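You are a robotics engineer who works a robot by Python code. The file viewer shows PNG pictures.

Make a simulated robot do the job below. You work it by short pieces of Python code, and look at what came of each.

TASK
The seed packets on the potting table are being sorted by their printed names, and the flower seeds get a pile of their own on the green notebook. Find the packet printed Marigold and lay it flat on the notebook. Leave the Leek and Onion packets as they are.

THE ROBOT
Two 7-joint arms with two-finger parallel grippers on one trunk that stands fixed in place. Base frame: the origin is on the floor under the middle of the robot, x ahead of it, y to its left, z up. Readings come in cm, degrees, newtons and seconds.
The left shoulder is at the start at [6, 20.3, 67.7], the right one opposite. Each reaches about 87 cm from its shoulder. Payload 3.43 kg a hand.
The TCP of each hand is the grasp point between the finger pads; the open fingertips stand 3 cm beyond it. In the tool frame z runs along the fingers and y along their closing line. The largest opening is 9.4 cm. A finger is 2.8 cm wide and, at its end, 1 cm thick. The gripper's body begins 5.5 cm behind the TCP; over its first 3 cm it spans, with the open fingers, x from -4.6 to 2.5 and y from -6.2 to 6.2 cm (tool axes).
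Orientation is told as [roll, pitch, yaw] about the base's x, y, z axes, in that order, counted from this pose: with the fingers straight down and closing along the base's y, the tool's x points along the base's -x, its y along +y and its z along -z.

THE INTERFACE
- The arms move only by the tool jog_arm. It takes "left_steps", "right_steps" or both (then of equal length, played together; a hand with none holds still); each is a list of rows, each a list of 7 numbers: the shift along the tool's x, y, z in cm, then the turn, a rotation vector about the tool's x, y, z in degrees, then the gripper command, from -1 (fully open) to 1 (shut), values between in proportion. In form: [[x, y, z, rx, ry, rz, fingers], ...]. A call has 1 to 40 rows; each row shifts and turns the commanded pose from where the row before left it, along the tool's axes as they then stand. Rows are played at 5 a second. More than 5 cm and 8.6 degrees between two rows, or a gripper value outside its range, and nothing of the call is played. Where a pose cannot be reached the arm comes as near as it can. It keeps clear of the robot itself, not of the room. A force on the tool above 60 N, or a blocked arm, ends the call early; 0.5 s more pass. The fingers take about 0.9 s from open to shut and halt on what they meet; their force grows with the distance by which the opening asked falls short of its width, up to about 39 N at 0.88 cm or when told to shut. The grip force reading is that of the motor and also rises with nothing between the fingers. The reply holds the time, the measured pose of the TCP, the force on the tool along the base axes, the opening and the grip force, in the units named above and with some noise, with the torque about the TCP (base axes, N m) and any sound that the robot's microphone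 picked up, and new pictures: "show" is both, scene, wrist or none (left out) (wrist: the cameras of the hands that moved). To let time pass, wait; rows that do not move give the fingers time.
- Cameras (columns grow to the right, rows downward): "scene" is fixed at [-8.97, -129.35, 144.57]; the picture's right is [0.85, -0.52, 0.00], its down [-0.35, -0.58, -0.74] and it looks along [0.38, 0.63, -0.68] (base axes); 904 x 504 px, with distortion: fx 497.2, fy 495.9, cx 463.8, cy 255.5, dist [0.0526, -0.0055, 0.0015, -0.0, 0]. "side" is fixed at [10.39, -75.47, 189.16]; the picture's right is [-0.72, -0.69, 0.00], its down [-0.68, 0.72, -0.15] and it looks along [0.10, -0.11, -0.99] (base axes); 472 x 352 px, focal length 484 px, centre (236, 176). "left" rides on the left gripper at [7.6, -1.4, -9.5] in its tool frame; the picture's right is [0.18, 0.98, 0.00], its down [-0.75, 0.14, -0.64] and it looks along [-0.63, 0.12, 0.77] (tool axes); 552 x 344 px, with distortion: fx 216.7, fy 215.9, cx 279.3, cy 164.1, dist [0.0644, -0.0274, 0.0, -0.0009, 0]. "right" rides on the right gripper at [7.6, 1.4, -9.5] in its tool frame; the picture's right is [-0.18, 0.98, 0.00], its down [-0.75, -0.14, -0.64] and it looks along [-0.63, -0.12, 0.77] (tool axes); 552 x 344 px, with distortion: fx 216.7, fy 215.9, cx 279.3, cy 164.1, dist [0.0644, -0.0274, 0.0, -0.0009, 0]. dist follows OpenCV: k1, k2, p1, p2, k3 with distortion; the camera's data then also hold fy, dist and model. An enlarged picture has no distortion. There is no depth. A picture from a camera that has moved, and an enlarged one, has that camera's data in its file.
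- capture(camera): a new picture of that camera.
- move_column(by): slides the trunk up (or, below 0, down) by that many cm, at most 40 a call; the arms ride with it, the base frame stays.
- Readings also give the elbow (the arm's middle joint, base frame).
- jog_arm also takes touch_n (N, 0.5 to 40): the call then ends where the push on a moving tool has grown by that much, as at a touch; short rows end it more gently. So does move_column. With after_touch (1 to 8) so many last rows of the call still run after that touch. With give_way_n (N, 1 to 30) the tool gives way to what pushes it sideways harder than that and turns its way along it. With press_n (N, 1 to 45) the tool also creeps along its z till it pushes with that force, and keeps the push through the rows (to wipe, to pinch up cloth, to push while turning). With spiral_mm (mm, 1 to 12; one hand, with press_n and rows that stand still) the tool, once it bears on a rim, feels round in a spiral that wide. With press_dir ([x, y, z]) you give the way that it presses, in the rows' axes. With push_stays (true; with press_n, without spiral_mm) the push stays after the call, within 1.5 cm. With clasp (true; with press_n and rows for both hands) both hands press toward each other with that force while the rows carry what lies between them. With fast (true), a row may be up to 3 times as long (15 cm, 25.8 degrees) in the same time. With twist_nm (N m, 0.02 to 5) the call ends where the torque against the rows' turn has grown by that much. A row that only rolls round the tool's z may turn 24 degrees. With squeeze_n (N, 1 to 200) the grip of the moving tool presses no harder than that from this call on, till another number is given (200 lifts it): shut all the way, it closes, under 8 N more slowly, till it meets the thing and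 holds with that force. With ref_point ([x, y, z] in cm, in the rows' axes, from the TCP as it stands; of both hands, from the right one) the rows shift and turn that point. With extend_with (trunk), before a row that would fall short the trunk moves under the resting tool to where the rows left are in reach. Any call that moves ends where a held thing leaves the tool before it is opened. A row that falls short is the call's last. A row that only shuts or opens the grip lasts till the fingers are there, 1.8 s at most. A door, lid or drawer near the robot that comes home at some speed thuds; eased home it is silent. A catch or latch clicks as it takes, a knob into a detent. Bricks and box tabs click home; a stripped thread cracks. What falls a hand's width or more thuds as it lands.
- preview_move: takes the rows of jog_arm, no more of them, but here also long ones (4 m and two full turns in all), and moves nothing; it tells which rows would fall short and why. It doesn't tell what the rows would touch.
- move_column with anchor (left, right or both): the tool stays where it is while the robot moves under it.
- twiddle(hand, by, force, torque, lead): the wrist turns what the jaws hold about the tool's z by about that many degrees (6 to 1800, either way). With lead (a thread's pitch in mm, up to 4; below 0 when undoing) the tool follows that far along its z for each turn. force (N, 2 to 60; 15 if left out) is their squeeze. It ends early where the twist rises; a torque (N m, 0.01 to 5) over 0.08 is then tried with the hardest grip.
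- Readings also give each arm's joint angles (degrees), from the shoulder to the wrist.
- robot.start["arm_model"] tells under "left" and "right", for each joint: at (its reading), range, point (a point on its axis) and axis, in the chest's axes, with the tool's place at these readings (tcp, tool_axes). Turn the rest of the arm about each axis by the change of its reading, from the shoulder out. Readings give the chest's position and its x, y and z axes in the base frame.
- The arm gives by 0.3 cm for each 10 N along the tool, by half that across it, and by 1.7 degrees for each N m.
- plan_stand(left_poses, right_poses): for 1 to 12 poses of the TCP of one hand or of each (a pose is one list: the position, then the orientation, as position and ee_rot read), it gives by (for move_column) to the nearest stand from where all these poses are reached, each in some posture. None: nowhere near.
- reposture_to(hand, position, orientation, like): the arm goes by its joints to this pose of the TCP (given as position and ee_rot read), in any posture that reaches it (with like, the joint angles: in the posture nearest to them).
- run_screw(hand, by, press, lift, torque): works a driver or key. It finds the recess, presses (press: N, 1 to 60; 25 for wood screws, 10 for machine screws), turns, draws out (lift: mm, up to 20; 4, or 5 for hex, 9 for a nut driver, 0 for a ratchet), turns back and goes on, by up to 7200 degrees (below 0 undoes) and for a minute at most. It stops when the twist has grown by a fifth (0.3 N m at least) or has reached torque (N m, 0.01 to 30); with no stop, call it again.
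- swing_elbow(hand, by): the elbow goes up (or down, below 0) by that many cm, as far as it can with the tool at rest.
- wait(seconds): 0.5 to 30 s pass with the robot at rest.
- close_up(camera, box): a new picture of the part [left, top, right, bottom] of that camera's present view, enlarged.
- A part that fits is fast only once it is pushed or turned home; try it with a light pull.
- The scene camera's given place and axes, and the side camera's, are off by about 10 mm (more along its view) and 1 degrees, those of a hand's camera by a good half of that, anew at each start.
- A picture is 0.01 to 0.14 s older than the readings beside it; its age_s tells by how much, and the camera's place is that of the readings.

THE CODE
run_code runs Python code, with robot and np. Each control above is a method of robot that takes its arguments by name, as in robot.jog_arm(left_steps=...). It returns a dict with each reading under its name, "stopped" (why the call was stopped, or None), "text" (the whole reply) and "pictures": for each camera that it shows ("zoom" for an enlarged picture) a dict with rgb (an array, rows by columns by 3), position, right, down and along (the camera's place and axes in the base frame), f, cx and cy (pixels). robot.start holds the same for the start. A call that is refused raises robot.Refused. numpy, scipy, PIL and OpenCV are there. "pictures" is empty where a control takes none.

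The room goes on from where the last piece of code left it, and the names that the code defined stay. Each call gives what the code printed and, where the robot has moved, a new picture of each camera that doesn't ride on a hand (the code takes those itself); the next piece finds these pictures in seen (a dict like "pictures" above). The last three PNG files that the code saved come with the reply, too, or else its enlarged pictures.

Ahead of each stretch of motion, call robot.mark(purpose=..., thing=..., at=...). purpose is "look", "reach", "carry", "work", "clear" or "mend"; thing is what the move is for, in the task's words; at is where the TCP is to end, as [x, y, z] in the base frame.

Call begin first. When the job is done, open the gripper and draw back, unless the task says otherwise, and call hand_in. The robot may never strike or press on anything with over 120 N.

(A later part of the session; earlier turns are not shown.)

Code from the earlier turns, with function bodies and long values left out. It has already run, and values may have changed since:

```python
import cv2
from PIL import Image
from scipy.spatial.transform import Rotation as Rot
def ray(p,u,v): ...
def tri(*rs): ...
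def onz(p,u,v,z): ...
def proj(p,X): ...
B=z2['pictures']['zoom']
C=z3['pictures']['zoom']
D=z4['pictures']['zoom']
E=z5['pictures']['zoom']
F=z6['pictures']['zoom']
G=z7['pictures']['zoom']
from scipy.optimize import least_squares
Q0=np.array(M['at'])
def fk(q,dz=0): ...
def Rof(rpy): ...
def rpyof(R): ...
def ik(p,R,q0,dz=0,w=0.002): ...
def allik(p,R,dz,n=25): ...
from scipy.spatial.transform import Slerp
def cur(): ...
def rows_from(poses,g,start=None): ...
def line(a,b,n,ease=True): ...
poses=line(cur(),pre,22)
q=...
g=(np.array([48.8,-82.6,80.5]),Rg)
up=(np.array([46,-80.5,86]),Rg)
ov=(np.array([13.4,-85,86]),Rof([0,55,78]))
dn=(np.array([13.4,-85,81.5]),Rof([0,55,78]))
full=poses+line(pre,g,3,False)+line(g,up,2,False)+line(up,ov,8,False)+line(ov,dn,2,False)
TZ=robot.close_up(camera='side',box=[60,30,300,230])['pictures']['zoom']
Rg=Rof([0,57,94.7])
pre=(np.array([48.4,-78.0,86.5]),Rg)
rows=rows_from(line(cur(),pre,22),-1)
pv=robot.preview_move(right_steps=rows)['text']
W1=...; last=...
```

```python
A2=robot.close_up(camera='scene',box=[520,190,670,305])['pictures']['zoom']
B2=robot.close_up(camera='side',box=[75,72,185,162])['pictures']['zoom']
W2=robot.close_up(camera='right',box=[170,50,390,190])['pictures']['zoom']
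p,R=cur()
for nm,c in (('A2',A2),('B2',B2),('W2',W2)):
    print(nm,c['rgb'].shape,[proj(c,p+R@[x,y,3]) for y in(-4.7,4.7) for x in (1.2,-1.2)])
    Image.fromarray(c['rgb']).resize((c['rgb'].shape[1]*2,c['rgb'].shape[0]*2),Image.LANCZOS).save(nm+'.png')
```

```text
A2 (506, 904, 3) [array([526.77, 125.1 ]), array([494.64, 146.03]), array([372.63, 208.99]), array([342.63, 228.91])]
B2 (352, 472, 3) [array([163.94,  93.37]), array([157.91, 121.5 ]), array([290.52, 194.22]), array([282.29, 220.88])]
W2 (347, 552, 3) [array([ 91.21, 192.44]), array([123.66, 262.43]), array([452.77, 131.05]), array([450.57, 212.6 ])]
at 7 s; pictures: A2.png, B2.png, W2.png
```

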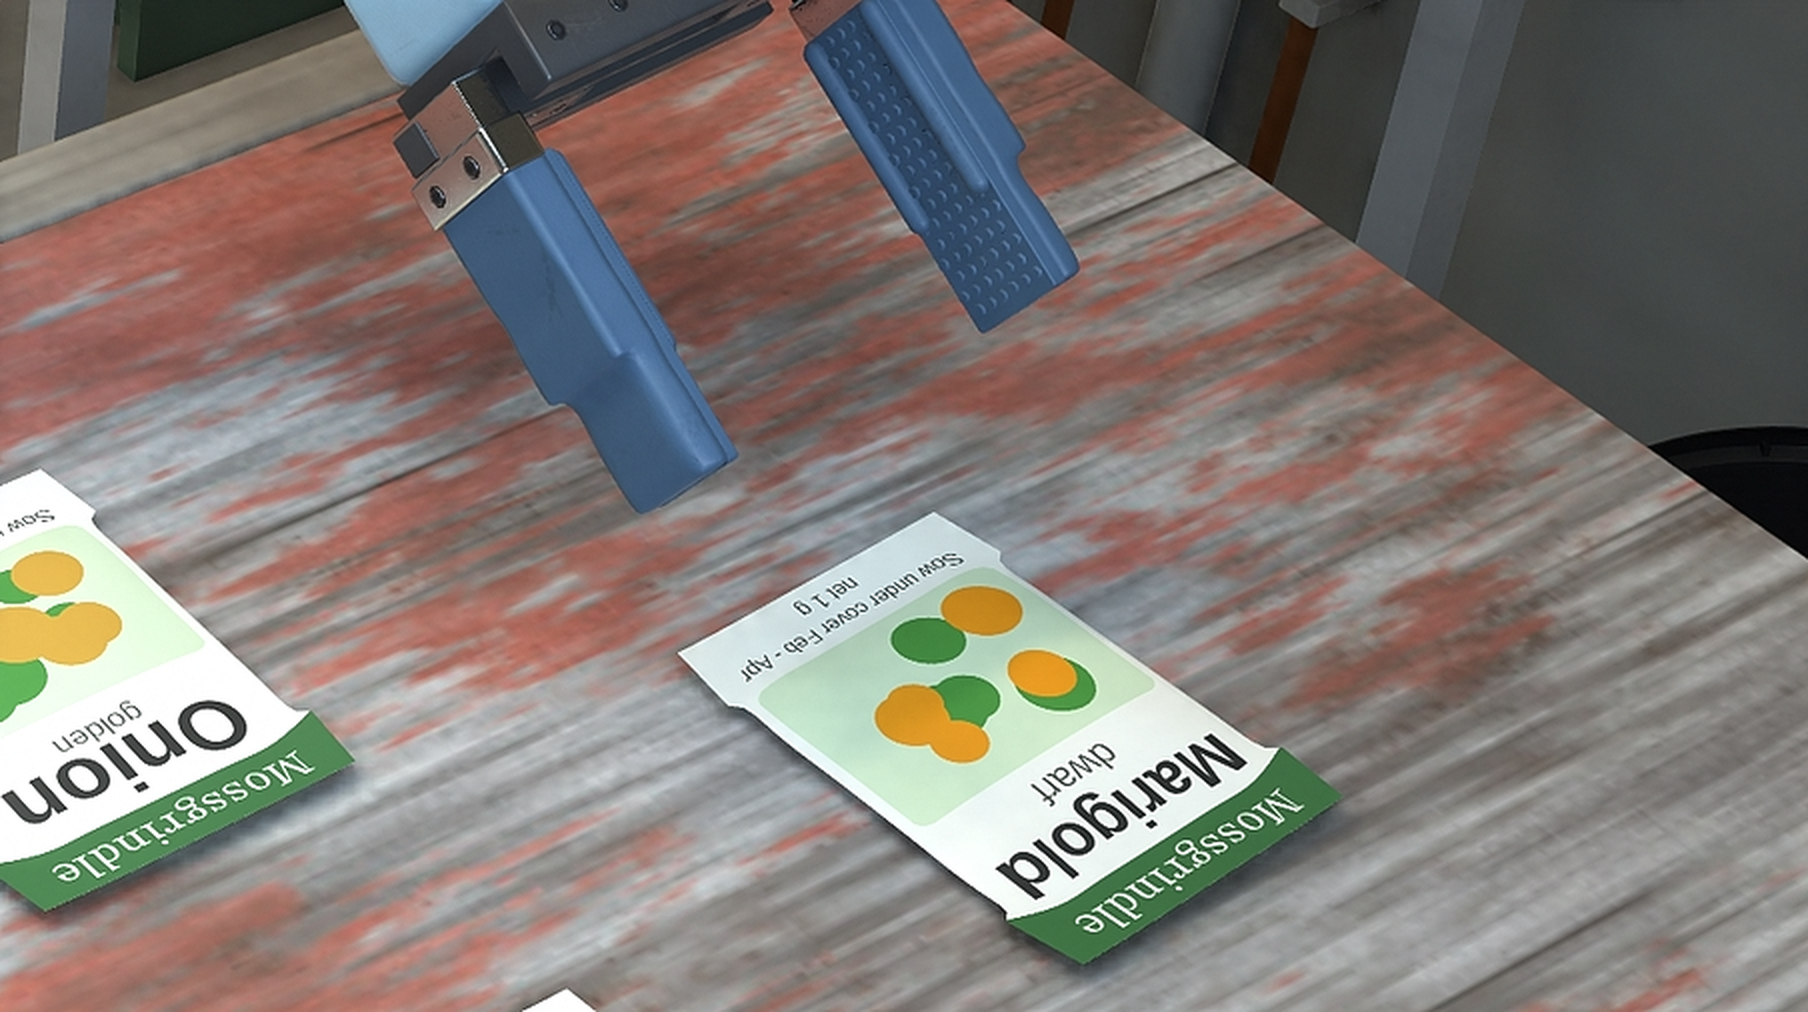

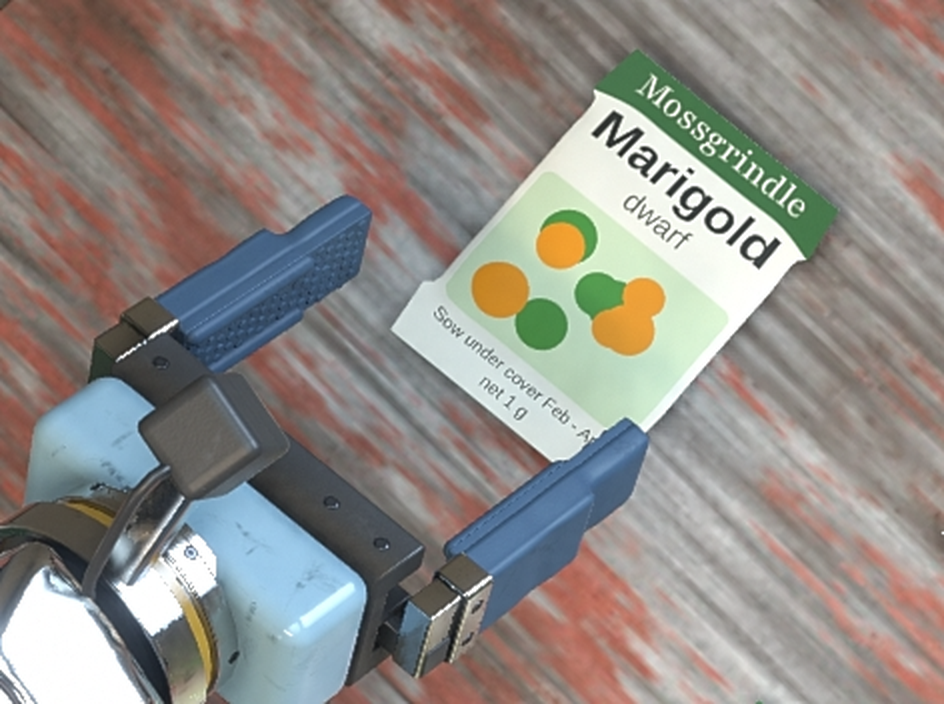

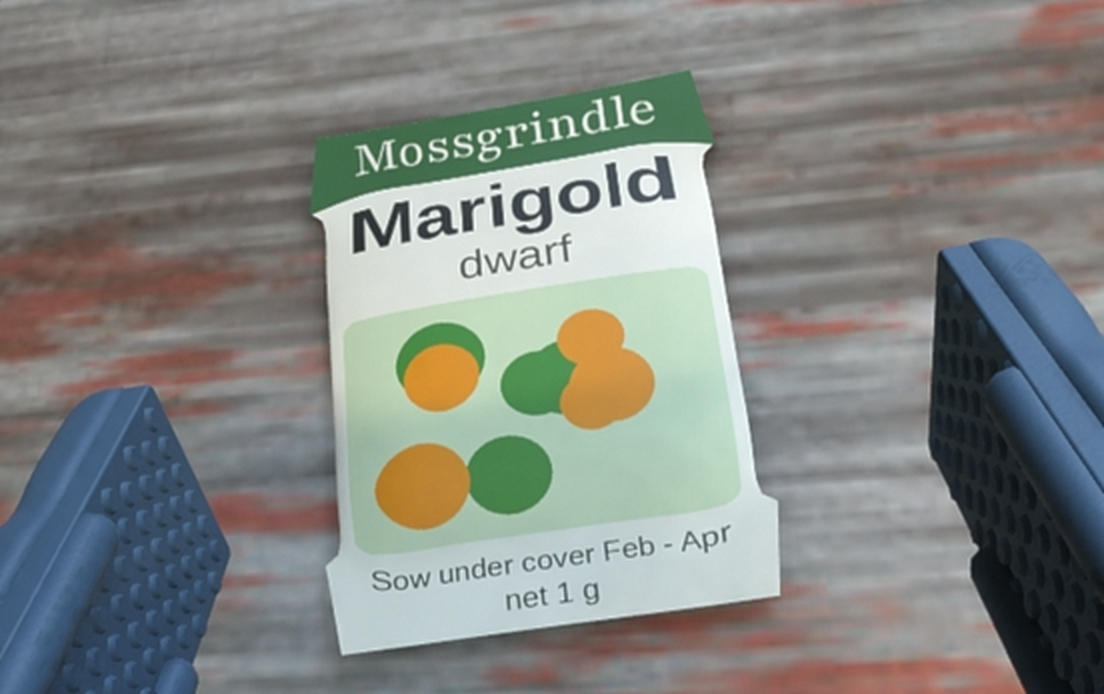

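```python
pose0=(np.array(robot.start['right_position']),Rof(robot.start['right_ee_rot']));pose1=cur()
h=lambda u,v:((u+.5)/2-.5,(v+.5)/2-.5)
obs=[] # (kind, pic, pose, name, uv, sigma_px)
def add(kind,pic,pose,d,s):
    for n,uv in d.items(): obs.append((kind,pic,pose,n,np.array(uv,float),s))
add('scene',A2,pose1,{'f-+':h(1060,283),'f--':h(983,333),'f++':h(738,456),'m0':h(934,513),'m1':h(678,653),'m2':h(1084,965),'m3':h(1341,797),'o3':h(355,761),'o2':h(45,911),'o0':h(41,470)},1.5)
add('side',B2,pose1,{'f-+':h(372,213),'f--':h(358,275),'f++':h(625,418),'m0':h(391,328),'m2':h(839,209),'m3':h(636,49)},1.2)
add('side',B,pose1,{'m1':(216,308)},1.5)
add('hand',W2,pose1,{'f-+':h(151,386),'f--':h(231,552),'f++':h(939,251),'f+-':h(928,447),'m0':h(341,656),'m1':h(780,595),'m2':h(690,70),'m3':h(316,138)},1.5)
add('hand',F,pose0,{'m1':(343,95),'m2':(84,150),'m3':(272,270)},4)
add('hand',G,pose0,{'o1':(323,55),'o0':(495,243),'o2':(29,119),'o3':(233,293)},4)
add('hand',W1,pose1,{'l0':h(829,194),'l1':h(1040,167),'o3':h(1094,336)},1.2)
add('scene',C,pose0,{'o1':(330,79),'l0':(531,175),'l1':(452,214),'l2':(547,316),'l3':(628,267)},1.5)
add('side',TZ,pose0,{'o0':(151,293),'o1':(197,336),'o2':(257,266),'o3':(209,232),'l0':(252,197),'l1':(299,235),'l2':(356,172),'l3':(310,134)},1.5)
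add('scene',E,pose0,{'n0':(441,41),'n1':(176,108),'n3':(604,364),'n2':(289,469)},3)
add('side',D,pose0,{'n0':(72,171),'n1':(178,331),'n3':(290,23),'n2':(398,180)},3)
def camfix(kind,pic,pose,x):
    i={'scene':0,'side':6,'hand':12}[kind];dt=x[i:i+3];dr=np.radians(x[i+3:i+6])
    if kind=='hand': dt=pose[1]@dt;dr=pose[1]@dr
    Rr=Rot.from_rotvec(dr).as_matrix();c=dict(pic);c['position']=pic['position']+dt
    for k in('right','down','along'): c[k]=Rr@pic[k]
    return c
def solve():
    names=sorted({o[3] for o in obs if o[3][0]!='f'})
    X0=[tri(*[ray(o[1],*o[4]) for o in obs if o[3]==n])[0] for n in names]
    def res(x):
        pts=dict(zip(names,x[20:].reshape(-1,3)));r=[]
        for kind,pic,pose,n,uv,s in obs:
            X=pts[n] if n[0]!='f' else pose[0]+pose[1]@[x[18]*(1 if n[2]=='+' else -1),4.69*(1 if n[1]=='+' else -1),x[19]]
            r+=list((proj(camfix(kind,pic,pose,x),X)-uv)/s)
        sg=np.r_[[.8]*3,[.7]*3,[.8]*3,[.7]*3,[.4]*3,[.4]*3]
        zz=np.array([pts[n][2] for n in names if n[0] in 'mol']);zn=np.array([pts[n][2] for n in names if n[0]=='n'])
        return np.r_[r,x[:18]/sg,(x[18]-1.3)/.2,(x[19]-3)/.1,(zz-zz.mean())/.15,(zn-zn.mean())/.15]
    s=least_squares(res,np.r_[np.zeros(18),1.3,3,np.ravel(X0)],loss='soft_l1')
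    return s,dict(zip(names,s.x[20:].reshape(-1,3)))
s,pts=solve();print(s.x[:20],np.abs(s.fun).max(),np.sqrt((s.fun**2).mean()))
for n in pts: print(n,pts[n])
m=np.array([pts['m%d'%i] for i in range(4)]);mc=m.mean(0);ax=(m[0]+m[1]-m[2]-m[3])/2
print(mc,np.degrees(np.arctan2(ax[1],ax[0])),np.linalg.norm(ax),np.linalg.norm(m[0]-m[1]))
cA=camfix('scene',A2,pose1,s.x);cB=camfix('side',B2,pose1,s.x);cW=camfix('hand',W2,pose1,s.x)
for a,b,w in [((981,610),(500,289),(422,486)),((1042,673),(561,244),(441,377)),((928,641),(541,324),(509,475))]:
    print('top',tri(ray(cA,*h(*a)),ray(cB,*h(*b)),ray(cW,*h(*w))))
print('body width',np.linalg.norm(onz(cW,*h(333,390),mc[2])-onz(cW,*h(733,325),mc[2])))
```

```text
[ 0.8   0.69 -0.56  0.1  -0.42  0.24  0.64 -0.09  0.4  -0.   -0.31  0.64
 -0.46 -0.18  0.87 -0.25  0.1  -0.19  1.33  2.9 ] 94.13542222657024 7.784758272591993
l0 [ 37.28 -86.11  78.26]
l1 [ 29.04 -86.35  78.31]
l2 [ 29.33 -97.84  78.32]
l3 [ 37.6  -97.5   78.28]
m0 [ 53.65 -78.95  78.26]
m1 [ 45.54 -79.65  78.33]
m2 [ 46.54 -91.08  78.36]
m3 [ 54.61 -90.35  78.43]
n0 [ 23.16 -80.27  79.29]
n1 [  8.79 -77.16  79.32]
n2 [  4.61 -97.64  79.28]
n3 [  19.15 -100.64   79.33]
o0 [ 37.08 -67.22  78.21]
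o1 [ 28.91 -67.43  78.31]
o2 [ 29.26 -78.95  78.35]
o3 [ 37.25 -78.81  78.51]
[ 50.09 -85.01  78.35] 94.89526827175608 11.458547293854451 8.137373885536245
top (array([ 52.08, -82.12,  78.5 ]), [0.03, 0.01, 0.02])
top (array([ 51.74, -84.37,  78.57]), [0.02, 0.04, 0.02])
top (array([ 50.41, -82.24,  78.46]), [0.01, 0.01, 0.01])
body width 8.000184976334705
at 7 s; pictures: none, as the robot has not moved
```

```python
obs=[(k,pc,po,('o2' if (pc is W1 and n=='o3') else n),uv,sg) for k,pc,po,n,uv,sg in obs]
s,pts=solve();print(s.x[:20],np.abs(s.fun).max(),np.sqrt((s.fun**2).mean()))
for n in pts: print(n,pts[n])
m=np.array([pts['m%d'%i] for i in range(4)]);mc=m.mean(0);ax=(m[0]+m[1]-m[2]-m[3])/2
print(mc,np.degrees(np.arctan2(ax[1],ax[0])),np.linalg.norm(ax),np.linalg.norm(m[0]-m[1]))
cA=camfix('scene',A2,pose1,s.x);cB=camfix('side',B2,pose1,s.x);cW=camfix('hand',W2,pose1,s.x)
for a,b,w in [((981,610),(500,289),(422,486)),((1042,673),(561,244),(441,377)),((928,641),(541,324),(509,475))]:
    print('top',tri(ray(cA,*h(*a)),ray(cB,*h(*b)),ray(cW,*h(*w))))
print('body edges',onz(cW,*h(333,390),mc[2]),onz(cW,*h(733,325),mc[2]))
def ortho(c,x0,x1,y0,y1,z,st=.04):
    X,Y=np.meshgrid(np.arange(x0,x1,st),np.arange(y0,y1,st));Q=np.stack([X,Y,np.full_like(X,z)],-1)-c['position']
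    d=Q@c['along'];u=Q@c['right']/d*c['f']+c['cx'];v=Q@c['down']/d*c['f']+c['cy']
    im=cv2.remap(c['rgb'].astype(np.float32),u.astype(np.float32),v.astype(np.float32),cv2.INTER_LINEAR)
    return cv2.GaussianBlur(im,(0,0),2)-cv2.GaussianBlur(im,(0,0),15)
for box in [(42,45,-89,-84),(55.5,59,-92,-86),(42,45.3,-93,-89)]:
    for c1,c2 in ((cA,cW),(cA,cB)):
        sc=[(np.corrcoef(ortho(c1,*box,z).ravel(),ortho(c2,*box,z).ravel())[0,1],z) for z in np.arange(76.5,79,.05)]
        print(box,np.round(max(sc),2))
```

```text
[ 0.85  0.72 -0.72  0.14 -0.44  0.21  0.71 -0.16  0.28  0.04 -0.31  0.6
 -0.43 -0.2   0.91 -0.32 -0.02 -0.21  1.34  2.93] 4.284909577595954 0.651469040527518
l0 [ 37.28 -86.12  78.24]
l1 [ 29.04 -86.36  78.3 ]
l2 [ 29.36 -97.83  78.27]
l3 [ 37.62 -97.49  78.24]
m0 [ 53.66 -78.97  78.23]
m1 [ 45.55 -79.66  78.3 ]
m2 [ 46.54 -91.09  78.33]
m3 [ 54.61 -90.36  78.39]
n0 [ 23.21 -80.27  79.26]
n1 [  8.86 -77.16  79.28]
n2 [  4.66 -97.61  79.24]
n3 [  19.18 -100.62   79.29]
o0 [ 37.13 -67.22  78.16]
o1 [ 28.96 -67.43  78.25]
o2 [ 29.32 -78.95  78.29]
o3 [ 37.47 -78.65  78.27]
[ 50.09 -85.02  78.31] 94.8618587384948 11.447634143852287 8.134712909084076
top (array([ 52.08, -82.14,  78.48]), [0.02, 0.01, 0.01])
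top (array([ 51.74, -84.39,  78.55]), [0.02, 0.03, 0.02])
top (array([ 50.41, -82.26,  78.44]), [0.01, 0.01, 0.0])
body edges [ 54.01 -84.4   78.31] [ 46.03 -85.07  78.31]
(42, 45, -89, -84) [ 0.54 77.9 ]
(42, 45, -89, -84) [ 0.99 77.95]
(55.5, 59, -92, -86) [ 0.99 77.9 ]
(55.5, 59, -92, -86) [ 0.27 77.9 ]
(42, 45.3, -93, -89) [ 0.26 78.95]
(42, 45.3, -93, -89) [ 0.04 77.75]
at 7 s; pictures: none, as the robot has not moved
```

```python
Rg=Rof([0,57,94.9]);u=np.array([np.cos(np.radians(94.9)),np.sin(np.radians(94.9)),0])
tipc=np.array([-1.35,0,3.0])
pg=np.array([50.07,-85.02,77.9])+0.6*u-Rg@tipc
print(pg)
hov=(pg+[0,0,1.5]+0.5*u,Rg)
q=np.array(last['right_joint angles'])
for pp in (hov[0],pg): print(ik(pp,Rg,q,1.7))
poses=line(cur(),hov,7)
pv=robot.preview_move(right_steps=rows_from(poses+line(hov,(pg,Rg),3,False),-1))['text'];print(pv)
if 'every row' in pv:
    robot.mark(purpose='reach',thing='Marigold packet',at=[float(a) for a in pg])
    last=robot.jog_arm(right_steps=rows_from(poses,-1));print(last['text'])
    pose2=cur()
    A3=robot.close_up(camera='scene',box=[540,215,670,310])['pictures']['zoom']
    B3=robot.close_up(camera='side',box=[90,72,185,152])['pictures']['zoom']
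    W3=robot.close_up(camera='right',box=[150,60,430,250])['pictures']['zoom']
    for nm,c in (('A3',A3),('B3',B3),('W3',W3)):
        Image.fromarray(c['rgb']).resize((c['rgb'].shape[1]*2,c['rgb'].shape[0]*2),Image.LANCZOS).save(nm+'.png')
```

```text
[ 49.87 -82.65  80.67]
(array([  47.65,   46.79,   43.1 ,   22.82,  -94.53,   65.89, -127.24]), np.float64(0.002882767255842276))
(array([  49.32,   46.94,   42.94,   25.53,  -94.72,   64.61, -124.93]), np.float64(0.001922165014824111))
every row is in reach
clock: 8.6
left_position: [31.21, -1.93, 96.51]
left_ee_rot: [0.0, 0.1, 0.0]
left_force: [0.1, 0.2, 0.3]
left_wrist_torque: [0.02, -0.01, 0.04]
left_width: 9.4
left_gripper_force: 0.0
left_joint angles: [-64.8, 16.8, -12.3, 70.3, -9.0, 109.1, 50.7]
left_elbow: [12.49, 20.11, 103.3]
right_position: [49.66, -82.04, 82.21]
right_ee_rot: [0.3, 57.2, 95.3]
right_force: [0.5, -0.1, 0.4]
right_wrist_torque: [0.01, -0.02, -0.01]
right_width: 9.38
right_gripper_force: 0.0
right_joint angles: [49.6, 44.2, 42.3, 28.0, -93.7, 65.6, -124.6]
right_elbow: [24.48, -45.17, 84.73]
right joints allow a turn about the tool's z of: [290.0, -40.0]
trunk travel left (down, up): [-25.0, 0.0]
chest position: [0.15, -0.09, 69.34]
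chest axes: [[1.0, 0.0, -0.0021], [0.0, 1.0, 0.002], [0.0021, -0.002, 1.0]]
at 9 s; pictures: scene, side, A3.png, B3.png, W3.png
```

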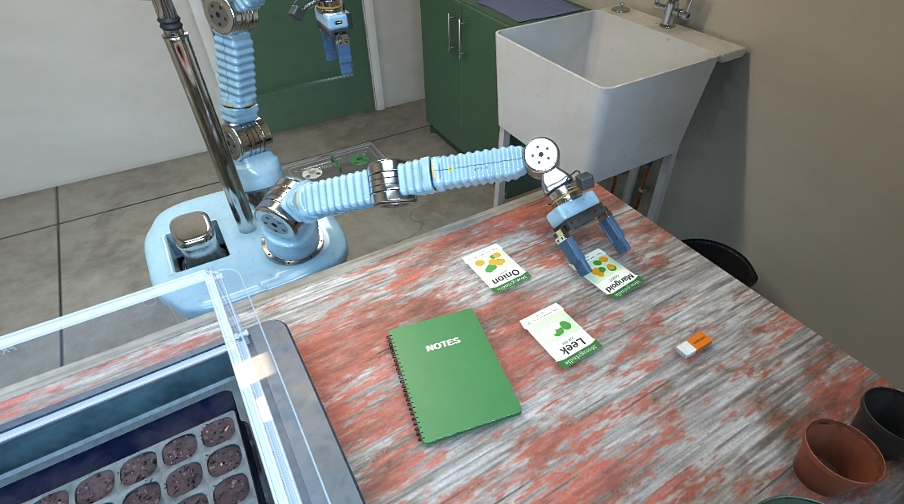

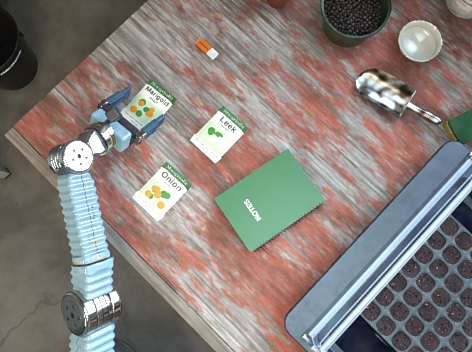

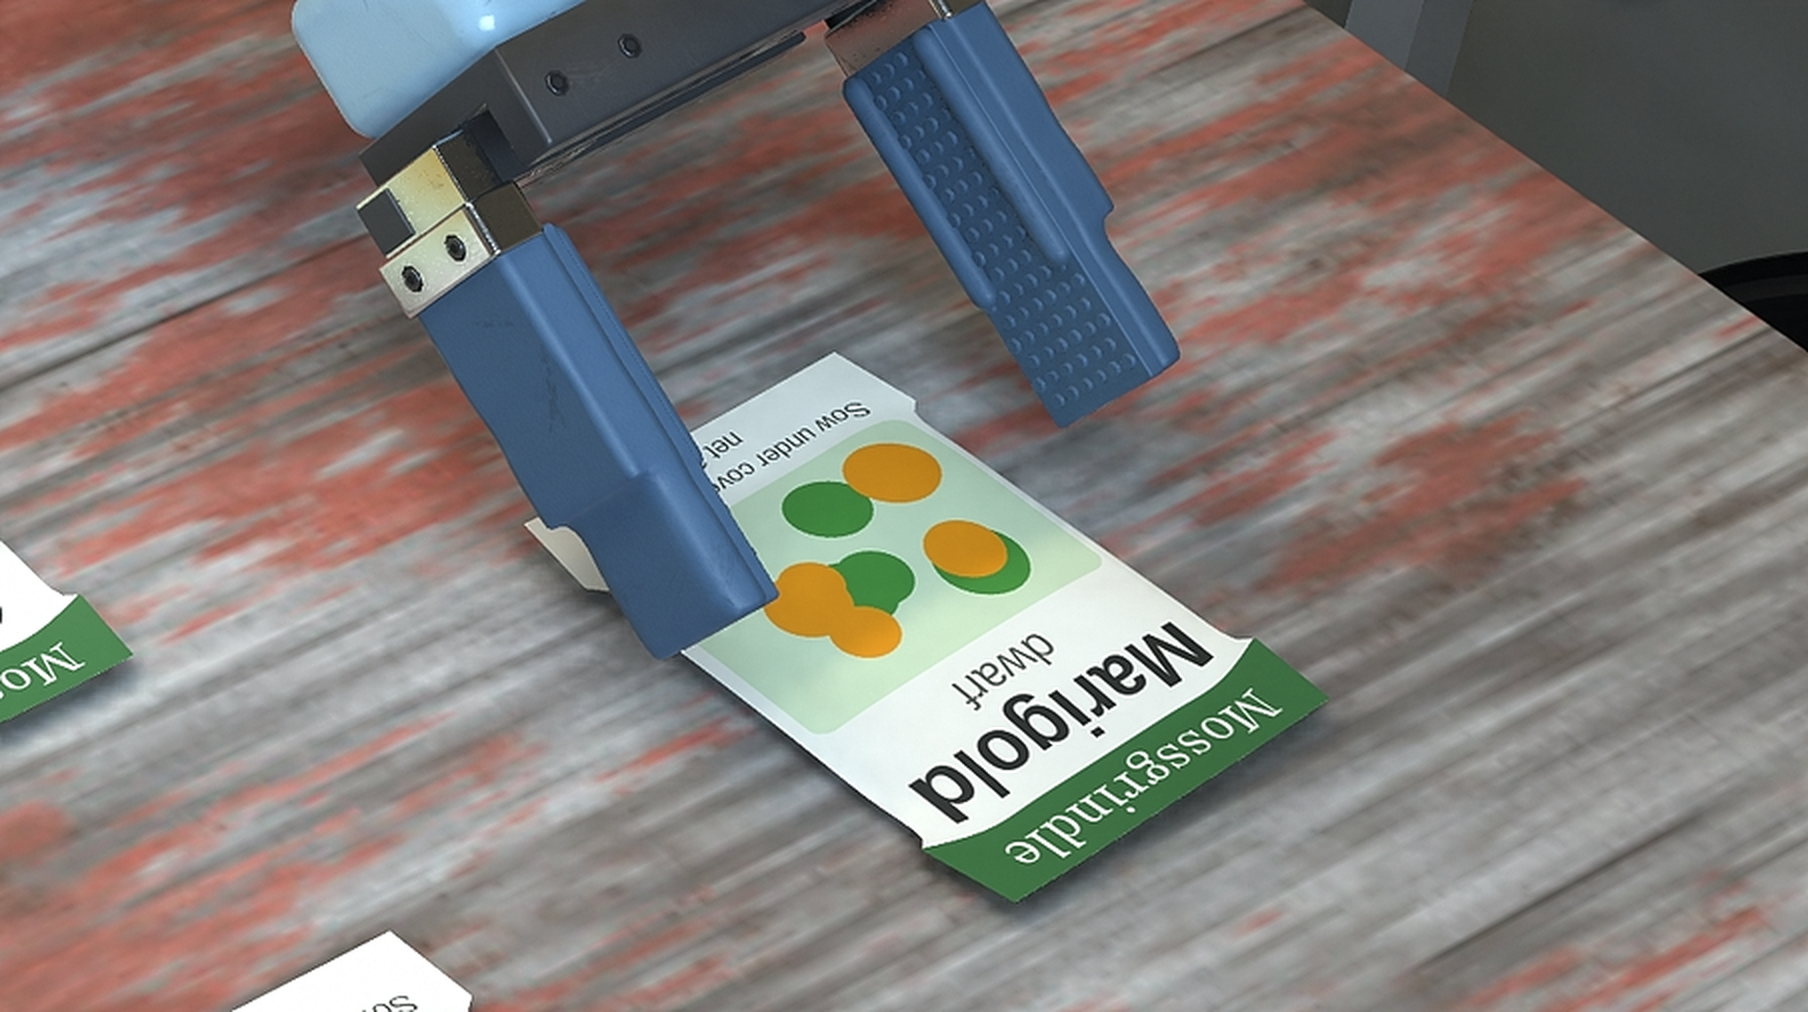

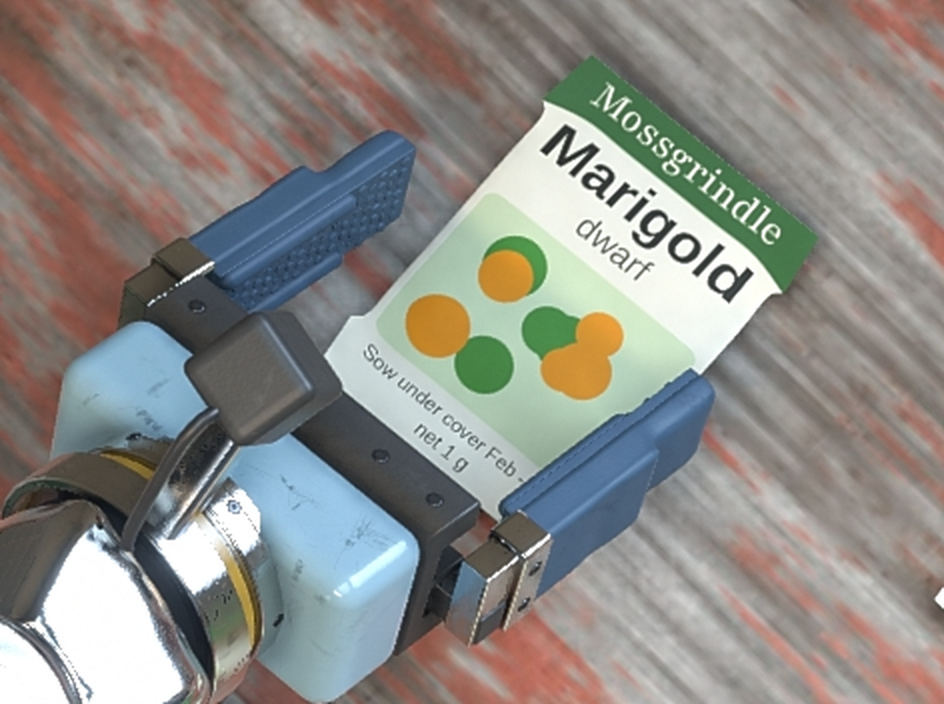

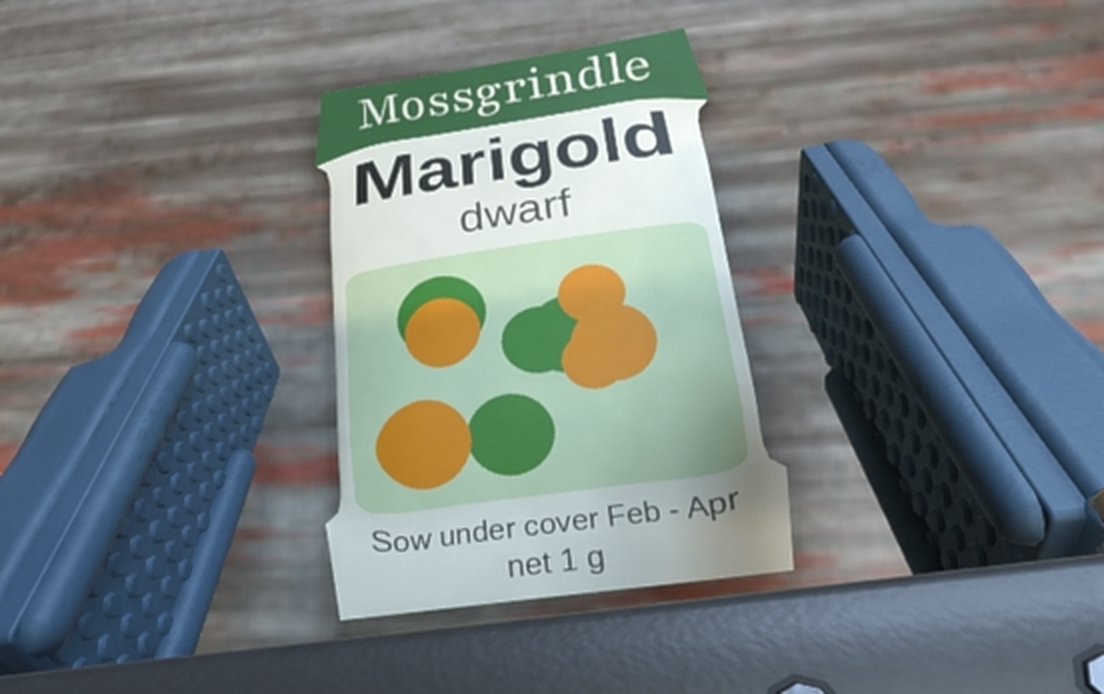

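```python
cW3=camfix('hand',W3,pose2,s.x)
mm=np.array([onz(cW3,*h(*a),78.31) for a in [(339,620),(793,569),(684,28),(323,93)]]);print(mm,mm.mean(0))
p,R=cur()
tg=[p+(pg+[0,0,.5]-p)*k/3 for k in (1,2,3)]+[pg+[0,0,.5-.13*k] for k in range(1,10)]
last=robot.jog_arm(right_steps=rows_from([(t,R) for t in tg],-1),touch_n=2.5);print(last['text'])
p,R=cur();print(p+R@tipc)
A4=robot.close_up(camera='scene',box=[540,215,670,310])['pictures']['zoom']
W4=robot.close_up(camera='right',box=[150,60,430,250])['pictures']['zoom']
```

```text
[[ 53.52 -79.05  78.31]
 [ 45.49 -79.75  78.31]
 [ 46.43 -91.04  78.31]
 [ 54.46 -90.42  78.31]] [ 49.97 -85.06  78.31]
clock: 10.9
left_position: [31.2, -1.94, 96.51]
left_ee_rot: [0.0, 0.1, 0.0]
left_force: [0.7, -0.4, -0.1]
left_wrist_torque: [0.01, -0.02, 0.03]
left_width: 9.4
left_gripper_force: 0.1
left_joint angles: [-64.8, 16.9, -12.3, 70.3, -9.0, 109.1, 50.7]
left_elbow: [12.22, 20.05, 103.54]
right_position: [50.05, -82.61, 80.91]
right_ee_rot: [0.2, 57.3, 95.0]
right_force: [1.2, -1.2, 0.6]
right_wrist_torque: [-0.07, -0.03, -0.08]
right_width: 9.38
right_gripper_force: 0.0
right_joint angles: [49.8, 45.6, 41.6, 27.6, -93.7, 64.2, -123.8]
right_elbow: [25.17, -45.45, 83.66]
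right joints allow a turn about the tool's z of: [290.0, -50.0]
trunk travel left (down, up): [-25.0, 0.0]
chest position: [0.15, -0.09, 69.34]
chest axes: [[1.0, -0.0001, -0.002], [0.0001, 1.0, 0.002], [0.002, -0.002, 1.0]]
stopped in row 9 (right hand): the force on the tool changed by as much as was asked; the commanded pose now lies on the row's line, as far along as the tool got
[ 50.2  -84.4   78.15]
at 11 s; pictures: scene, side, 046_zoom.png, 047_zoom.png
```

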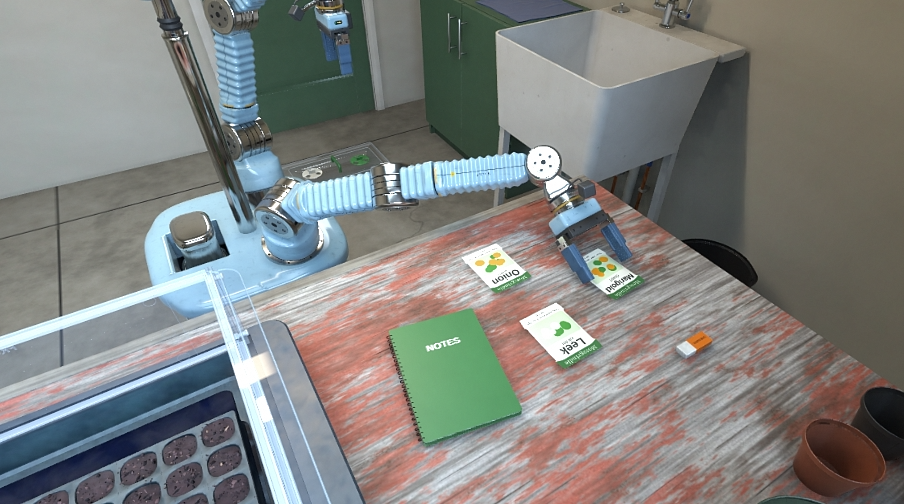

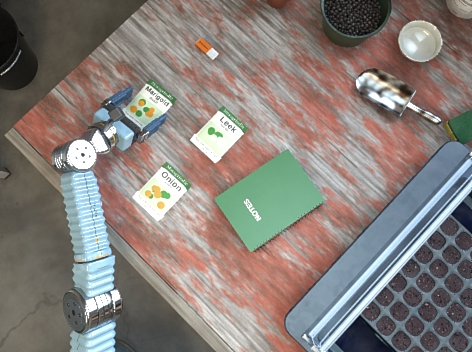

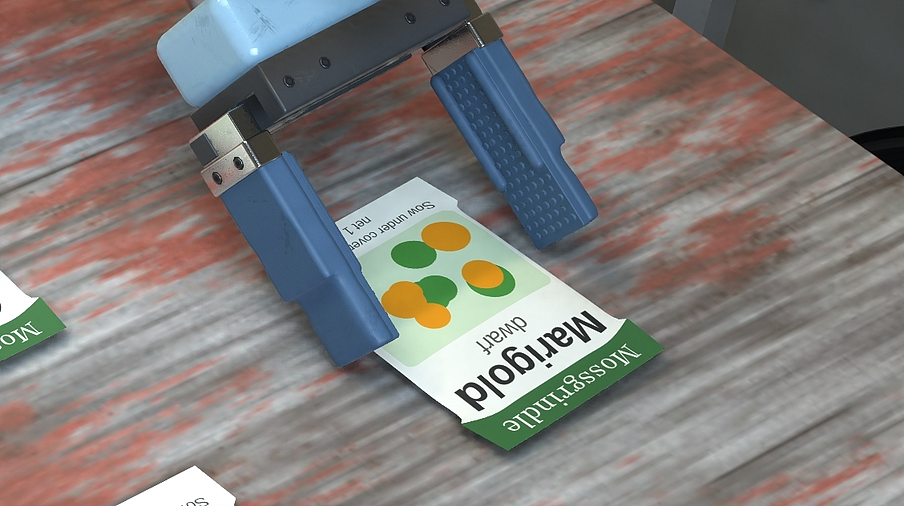

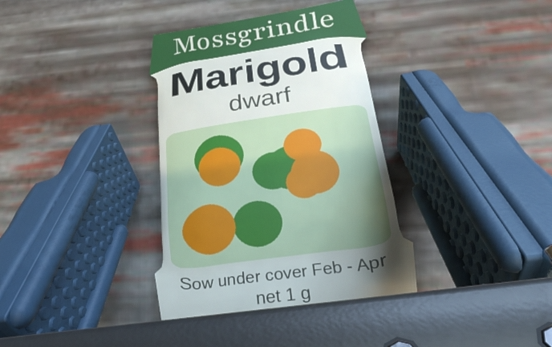

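```python
last=robot.jog_arm(right_steps=[[0,0,0,0,0,0,1]],squeeze_n=8)
def brief(): print({k:last[k] for k in last if k.startswith('right') or k in('stopped','clock') or 'sound' in k})
brief()
A5=robot.close_up(camera='scene',box=[540,215,670,310])['pictures']['zoom']
W5=robot.close_up(camera='right',box=[150,45,430,250])['pictures']['zoom']
```

```text
{'stopped': None, 'clock': 16.4, 'right_position': [50.03, -82.6, 80.92], 'right_ee_rot': [-0.2, 57.0, 94.5], 'right_force': [0.9, -0.9, 0.6], 'right_mean force': [-0.01, 0.02, 1.66], 'right_wrist_torque': [-0.01, 0.02, 0.02], 'right_width': 1.39, 'right_gripper_force': 3.6, 'right_joint angles': [49.4, 45.8, 41.2, 26.7, -93.1, 64.4, -124.1], 'right_elbow': [25.05, -45.23, 84.03], "right joints allow a turn about the tool's z of": [290.0, -50.0]}
at 17 s; pictures: scene, side, 050_zoom.png, 051_zoom.png
```

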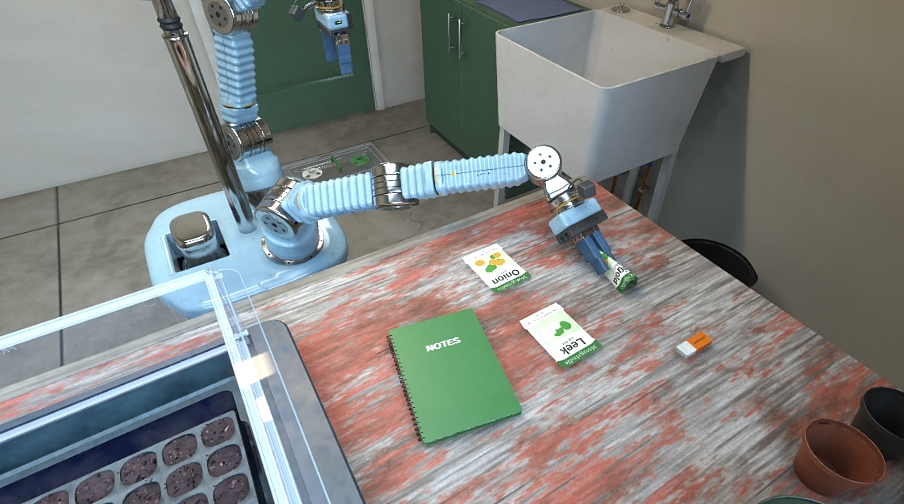

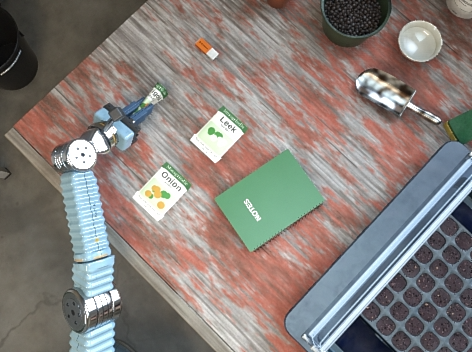

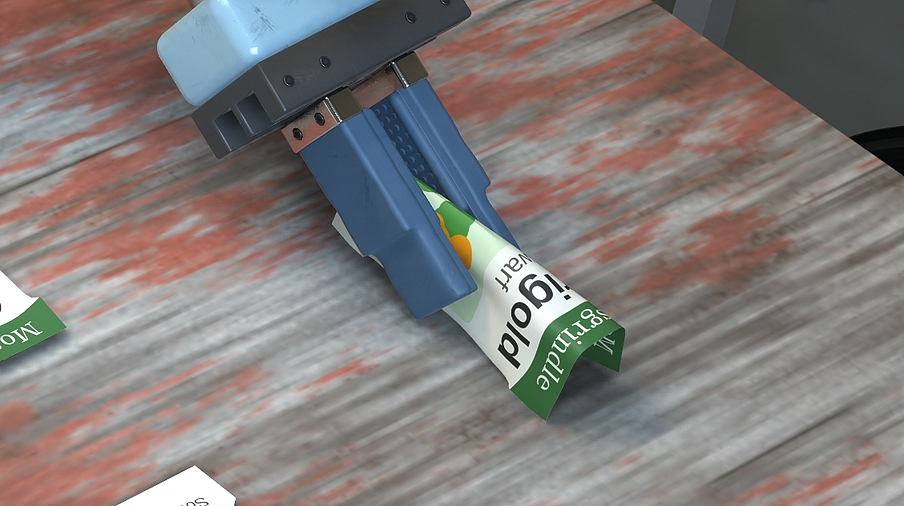

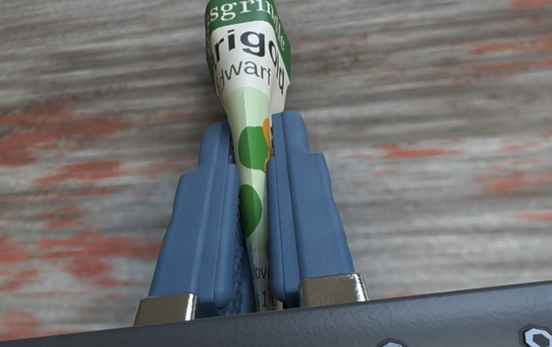

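```python
pose_g=cur()
nc=np.mean([pts['n%d'%i] for i in range(4)],0);nax=(pts['n0']+pts['n1']-pts['n2']-pts['n3'])/2;nyaw=np.degrees(np.arctan2(nax[1],nax[0]));print(nc,nyaw)
un=nax/np.linalg.norm(nax);Rp=Rof([0,57,nyaw])
pp=nc+0.6*un+[0.2,0,0]-Rp@tipc;pp[2]=80.92+1.37;print(pp)
robot.mark(purpose='carry',thing='Marigold packet',at=[float(a) for a in pp])
p,R=cur()
rows=rows_from(line((p,R),(p+[-1.5,1.5,5],R),6),1)
pv=robot.preview_move(right_steps=rows)['text'];print(pv)
if 'every row' in pv:
    last=robot.jog_arm(right_steps=rows);brief()
    A6=robot.close_up(camera='scene',box=[530,195,670,300])['pictures']['zoom']
    W6=robot.close_up(camera='right',box=[150,30,430,250])['pictures']['zoom']
    B6=robot.close_up(camera='side',box=[90,72,185,152])['pictures']['zoom']
```

```text
[ 13.98 -88.91  79.27] 78.61666447432556
[ 14.65 -86.58  82.29]
every row is in reach
{'stopped': None, 'clock': 19.1, 'right_position': [48.46, -81.12, 85.81], 'right_ee_rot': [-0.2, 57.0, 94.5], 'right_force': [-0.7, 0.7, -0.3], 'right_wrist_torque': [0.01, -0.01, 0.01], 'right_width': 1.28, 'right_gripper_force': 6.0, 'right_joint angles': [48.5, 41.0, 41.1, 27.2, -90.7, 67.9, -127.3], 'right_elbow': [24.09, -44.65, 86.29], "right joints allow a turn about the tool's z of": [300.0, -40.0]}
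at 20 s; pictures: scene, side, 055_zoom.png, 056_zoom.png, 057_zoom.png
```

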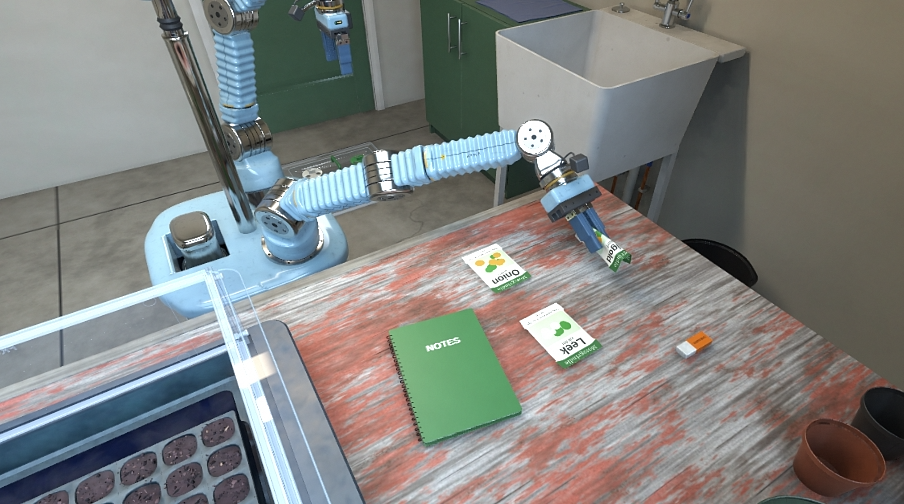

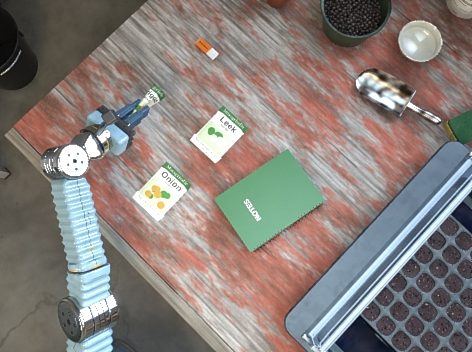

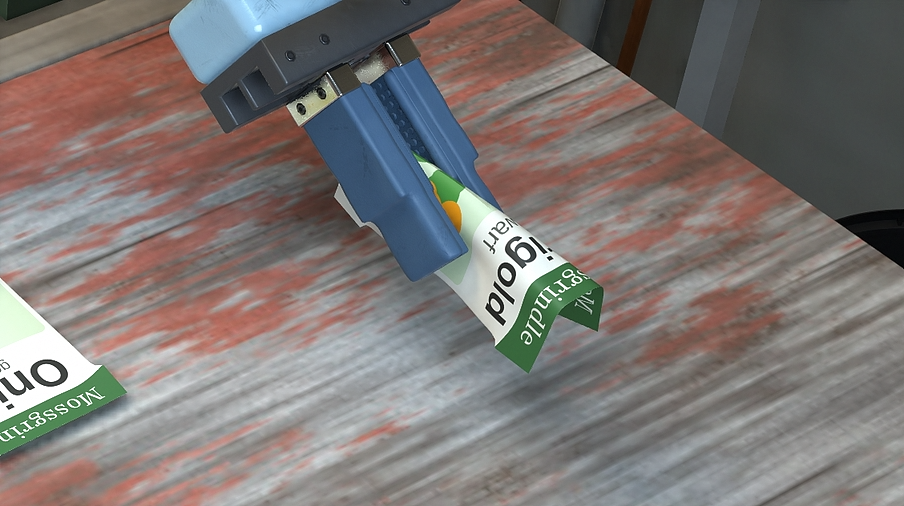

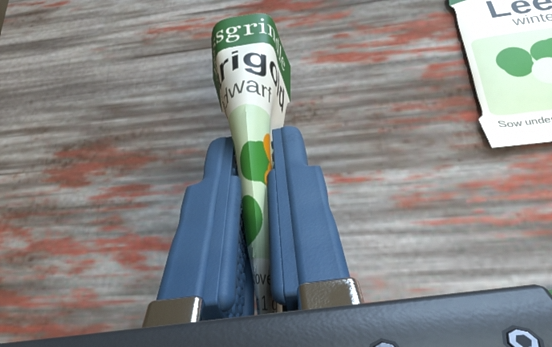

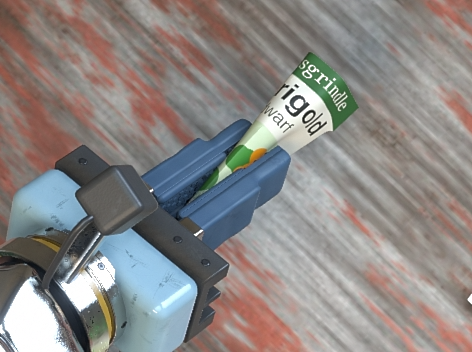

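```python
p,R=cur();e=pp+[0,0,1.3]
cp=[p,p+[-10,0,2],e+[2,0,6],e];sl=Slerp([0,1],Rot.from_matrix([R,Rp]));poses=[]
n=20
for i in range(1,n+1):
    t=(1-np.cos(np.pi*i/n))/2
    poses.append(((1-t)**3*cp[0]+3*t*(1-t)**2*cp[1]+3*t*t*(1-t)*cp[2]+t**3*cp[3],sl(t).as_matrix()))
rows=rows_from(poses,1);print(max(np.linalg.norm(r[:3]) for r in rows))
pv=robot.preview_move(right_steps=rows)['text'];print(pv)
if 'every row' in pv:
    robot.mark(purpose='carry',thing='Marigold packet',at=[float(a) for a in pp])
    last=robot.jog_arm(right_steps=rows);brief()
    A7=robot.close_up(camera='scene',box=[340,290,590,455])['pictures']['zoom']
    W7=robot.close_up(camera='right',box=[80,0,500,270])['pictures']['zoom']
    B7=robot.close_up(camera='side',box=[190,140,350,260])['pictures']['zoom']
```

```text
3.381854185976939
every row is in reach
{'stopped': None, 'clock': 23.9, 'right_position': [14.7, -86.78, 83.52], 'right_ee_rot': [0.3, 57.2, 79.3], 'right_force': [0.9, -0.6, -0.1], 'right_wrist_torque': [-0.01, -0.02, 0.02], 'right_width': 1.1, 'right_gripper_force': 9.6, 'right_joint angles': [104.6, 9.9, 39.0, 75.1, -64.6, 38.3, -116.2], 'right_elbow': [5.9, -40.19, 97.58], "right joints allow a turn about the tool's z of": [290.0, -60.0]}
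at 25 s; pictures: scene, side, 061_zoom.png, 062_zoom.png, 063_zoom.png
```

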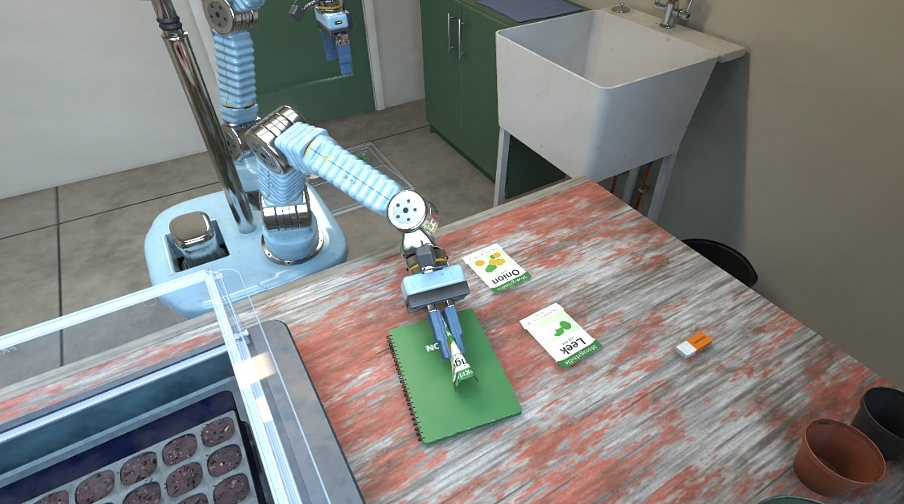

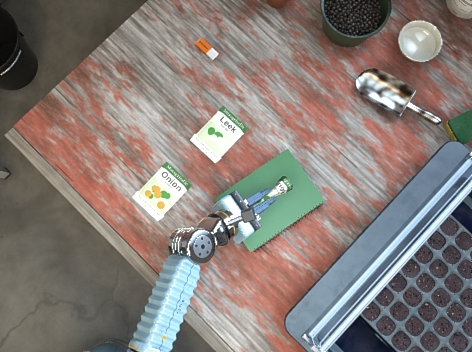

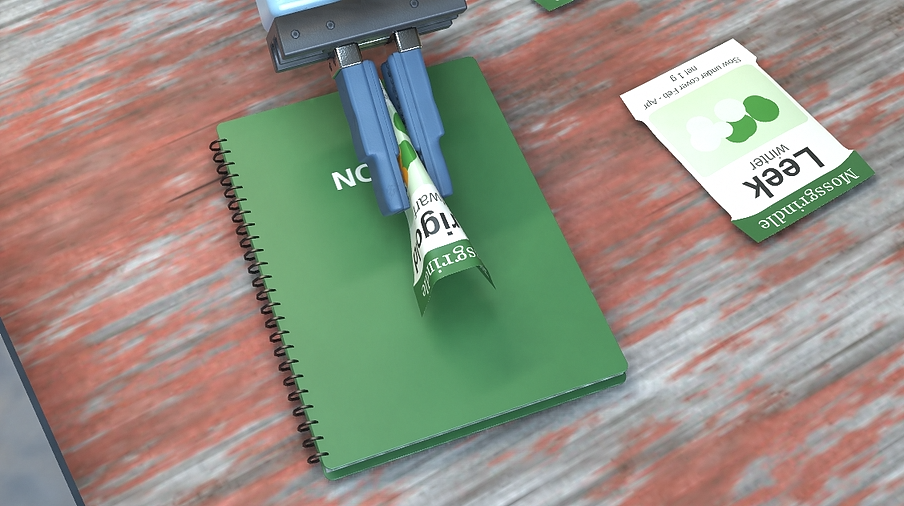

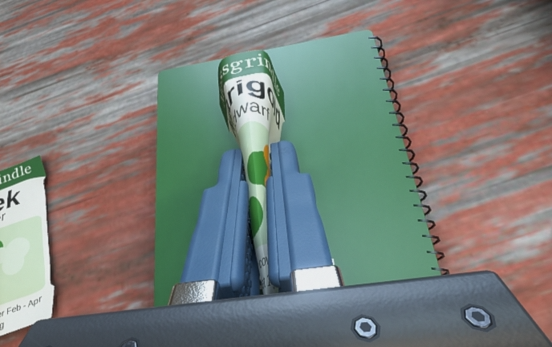

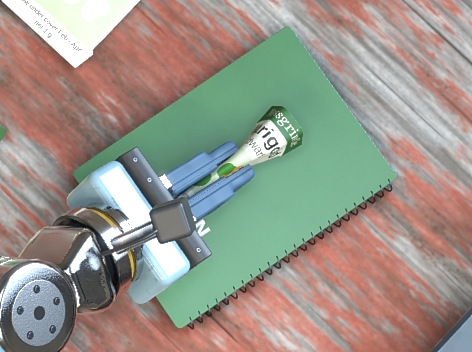

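```python
p,R=cur()
last=robot.jog_arm(right_steps=rows_from([(p+[0,0,-d],R) for d in (.35,.65,.9,1.1)],1),touch_n=2.5);brief()
robot.mark(purpose='clear',thing='Marigold packet',at=last['right_position'])
g0=1-2*last['right_width']/9.4
last=robot.jog_arm(right_steps=[[0,0,0,0,0,0,float(g)] for g in np.linspace(g0,-1,9)[1:]]);brief()
A8=robot.close_up(camera='scene',box=[340,290,590,455])['pictures']['zoom']
W8=robot.close_up(camera='right',box=[80,0,500,270])['pictures']['zoom']
B8=robot.close_up(camera='side',box=[190,140,350,260])['pictures']['zoom']
```

```text
{'stopped': None, 'clock': 25.9, 'right_position': [14.46, -86.68, 82.59], 'right_ee_rot': [0.3, 57.2, 79.3], 'right_force': [-0.6, -0.2, 0.8], 'right_wrist_torque': [-0.02, -0.01, 0.04], 'right_width': 1.1, 'right_gripper_force': 10.0, 'right_joint angles': [104.3, 10.1, 38.3, 76.6, -66.2, 37.3, -114.0], 'right_elbow': [6.17, -40.21, 97.85], "right joints allow a turn about the tool's z of": [290.0, -60.0]}
{'stopped': None, 'clock': 28.3, 'right_position': [14.43, -86.63, 82.54], 'right_ee_rot': [0.3, 57.1, 79.1], 'right_force': [-0.2, -0.3, -0.7], 'right_mean force': [0.02, 0.15, 0.01], 'right_wrist_torque': [0.02, 0.02, 0.01], 'right_width': 9.34, 'right_gripper_force': 0.1, 'right_joint angles': [104.3, 10.0, 38.2, 76.8, -66.0, 37.1, -114.1], 'right_elbow': [6.14, -40.47, 97.46], "right joints allow a turn about the tool's z of": [290.0, -60.0]}
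at 28 s; pictures: scene, side, 067_zoom.png, 068_zoom.png, 069_zoom.png
```

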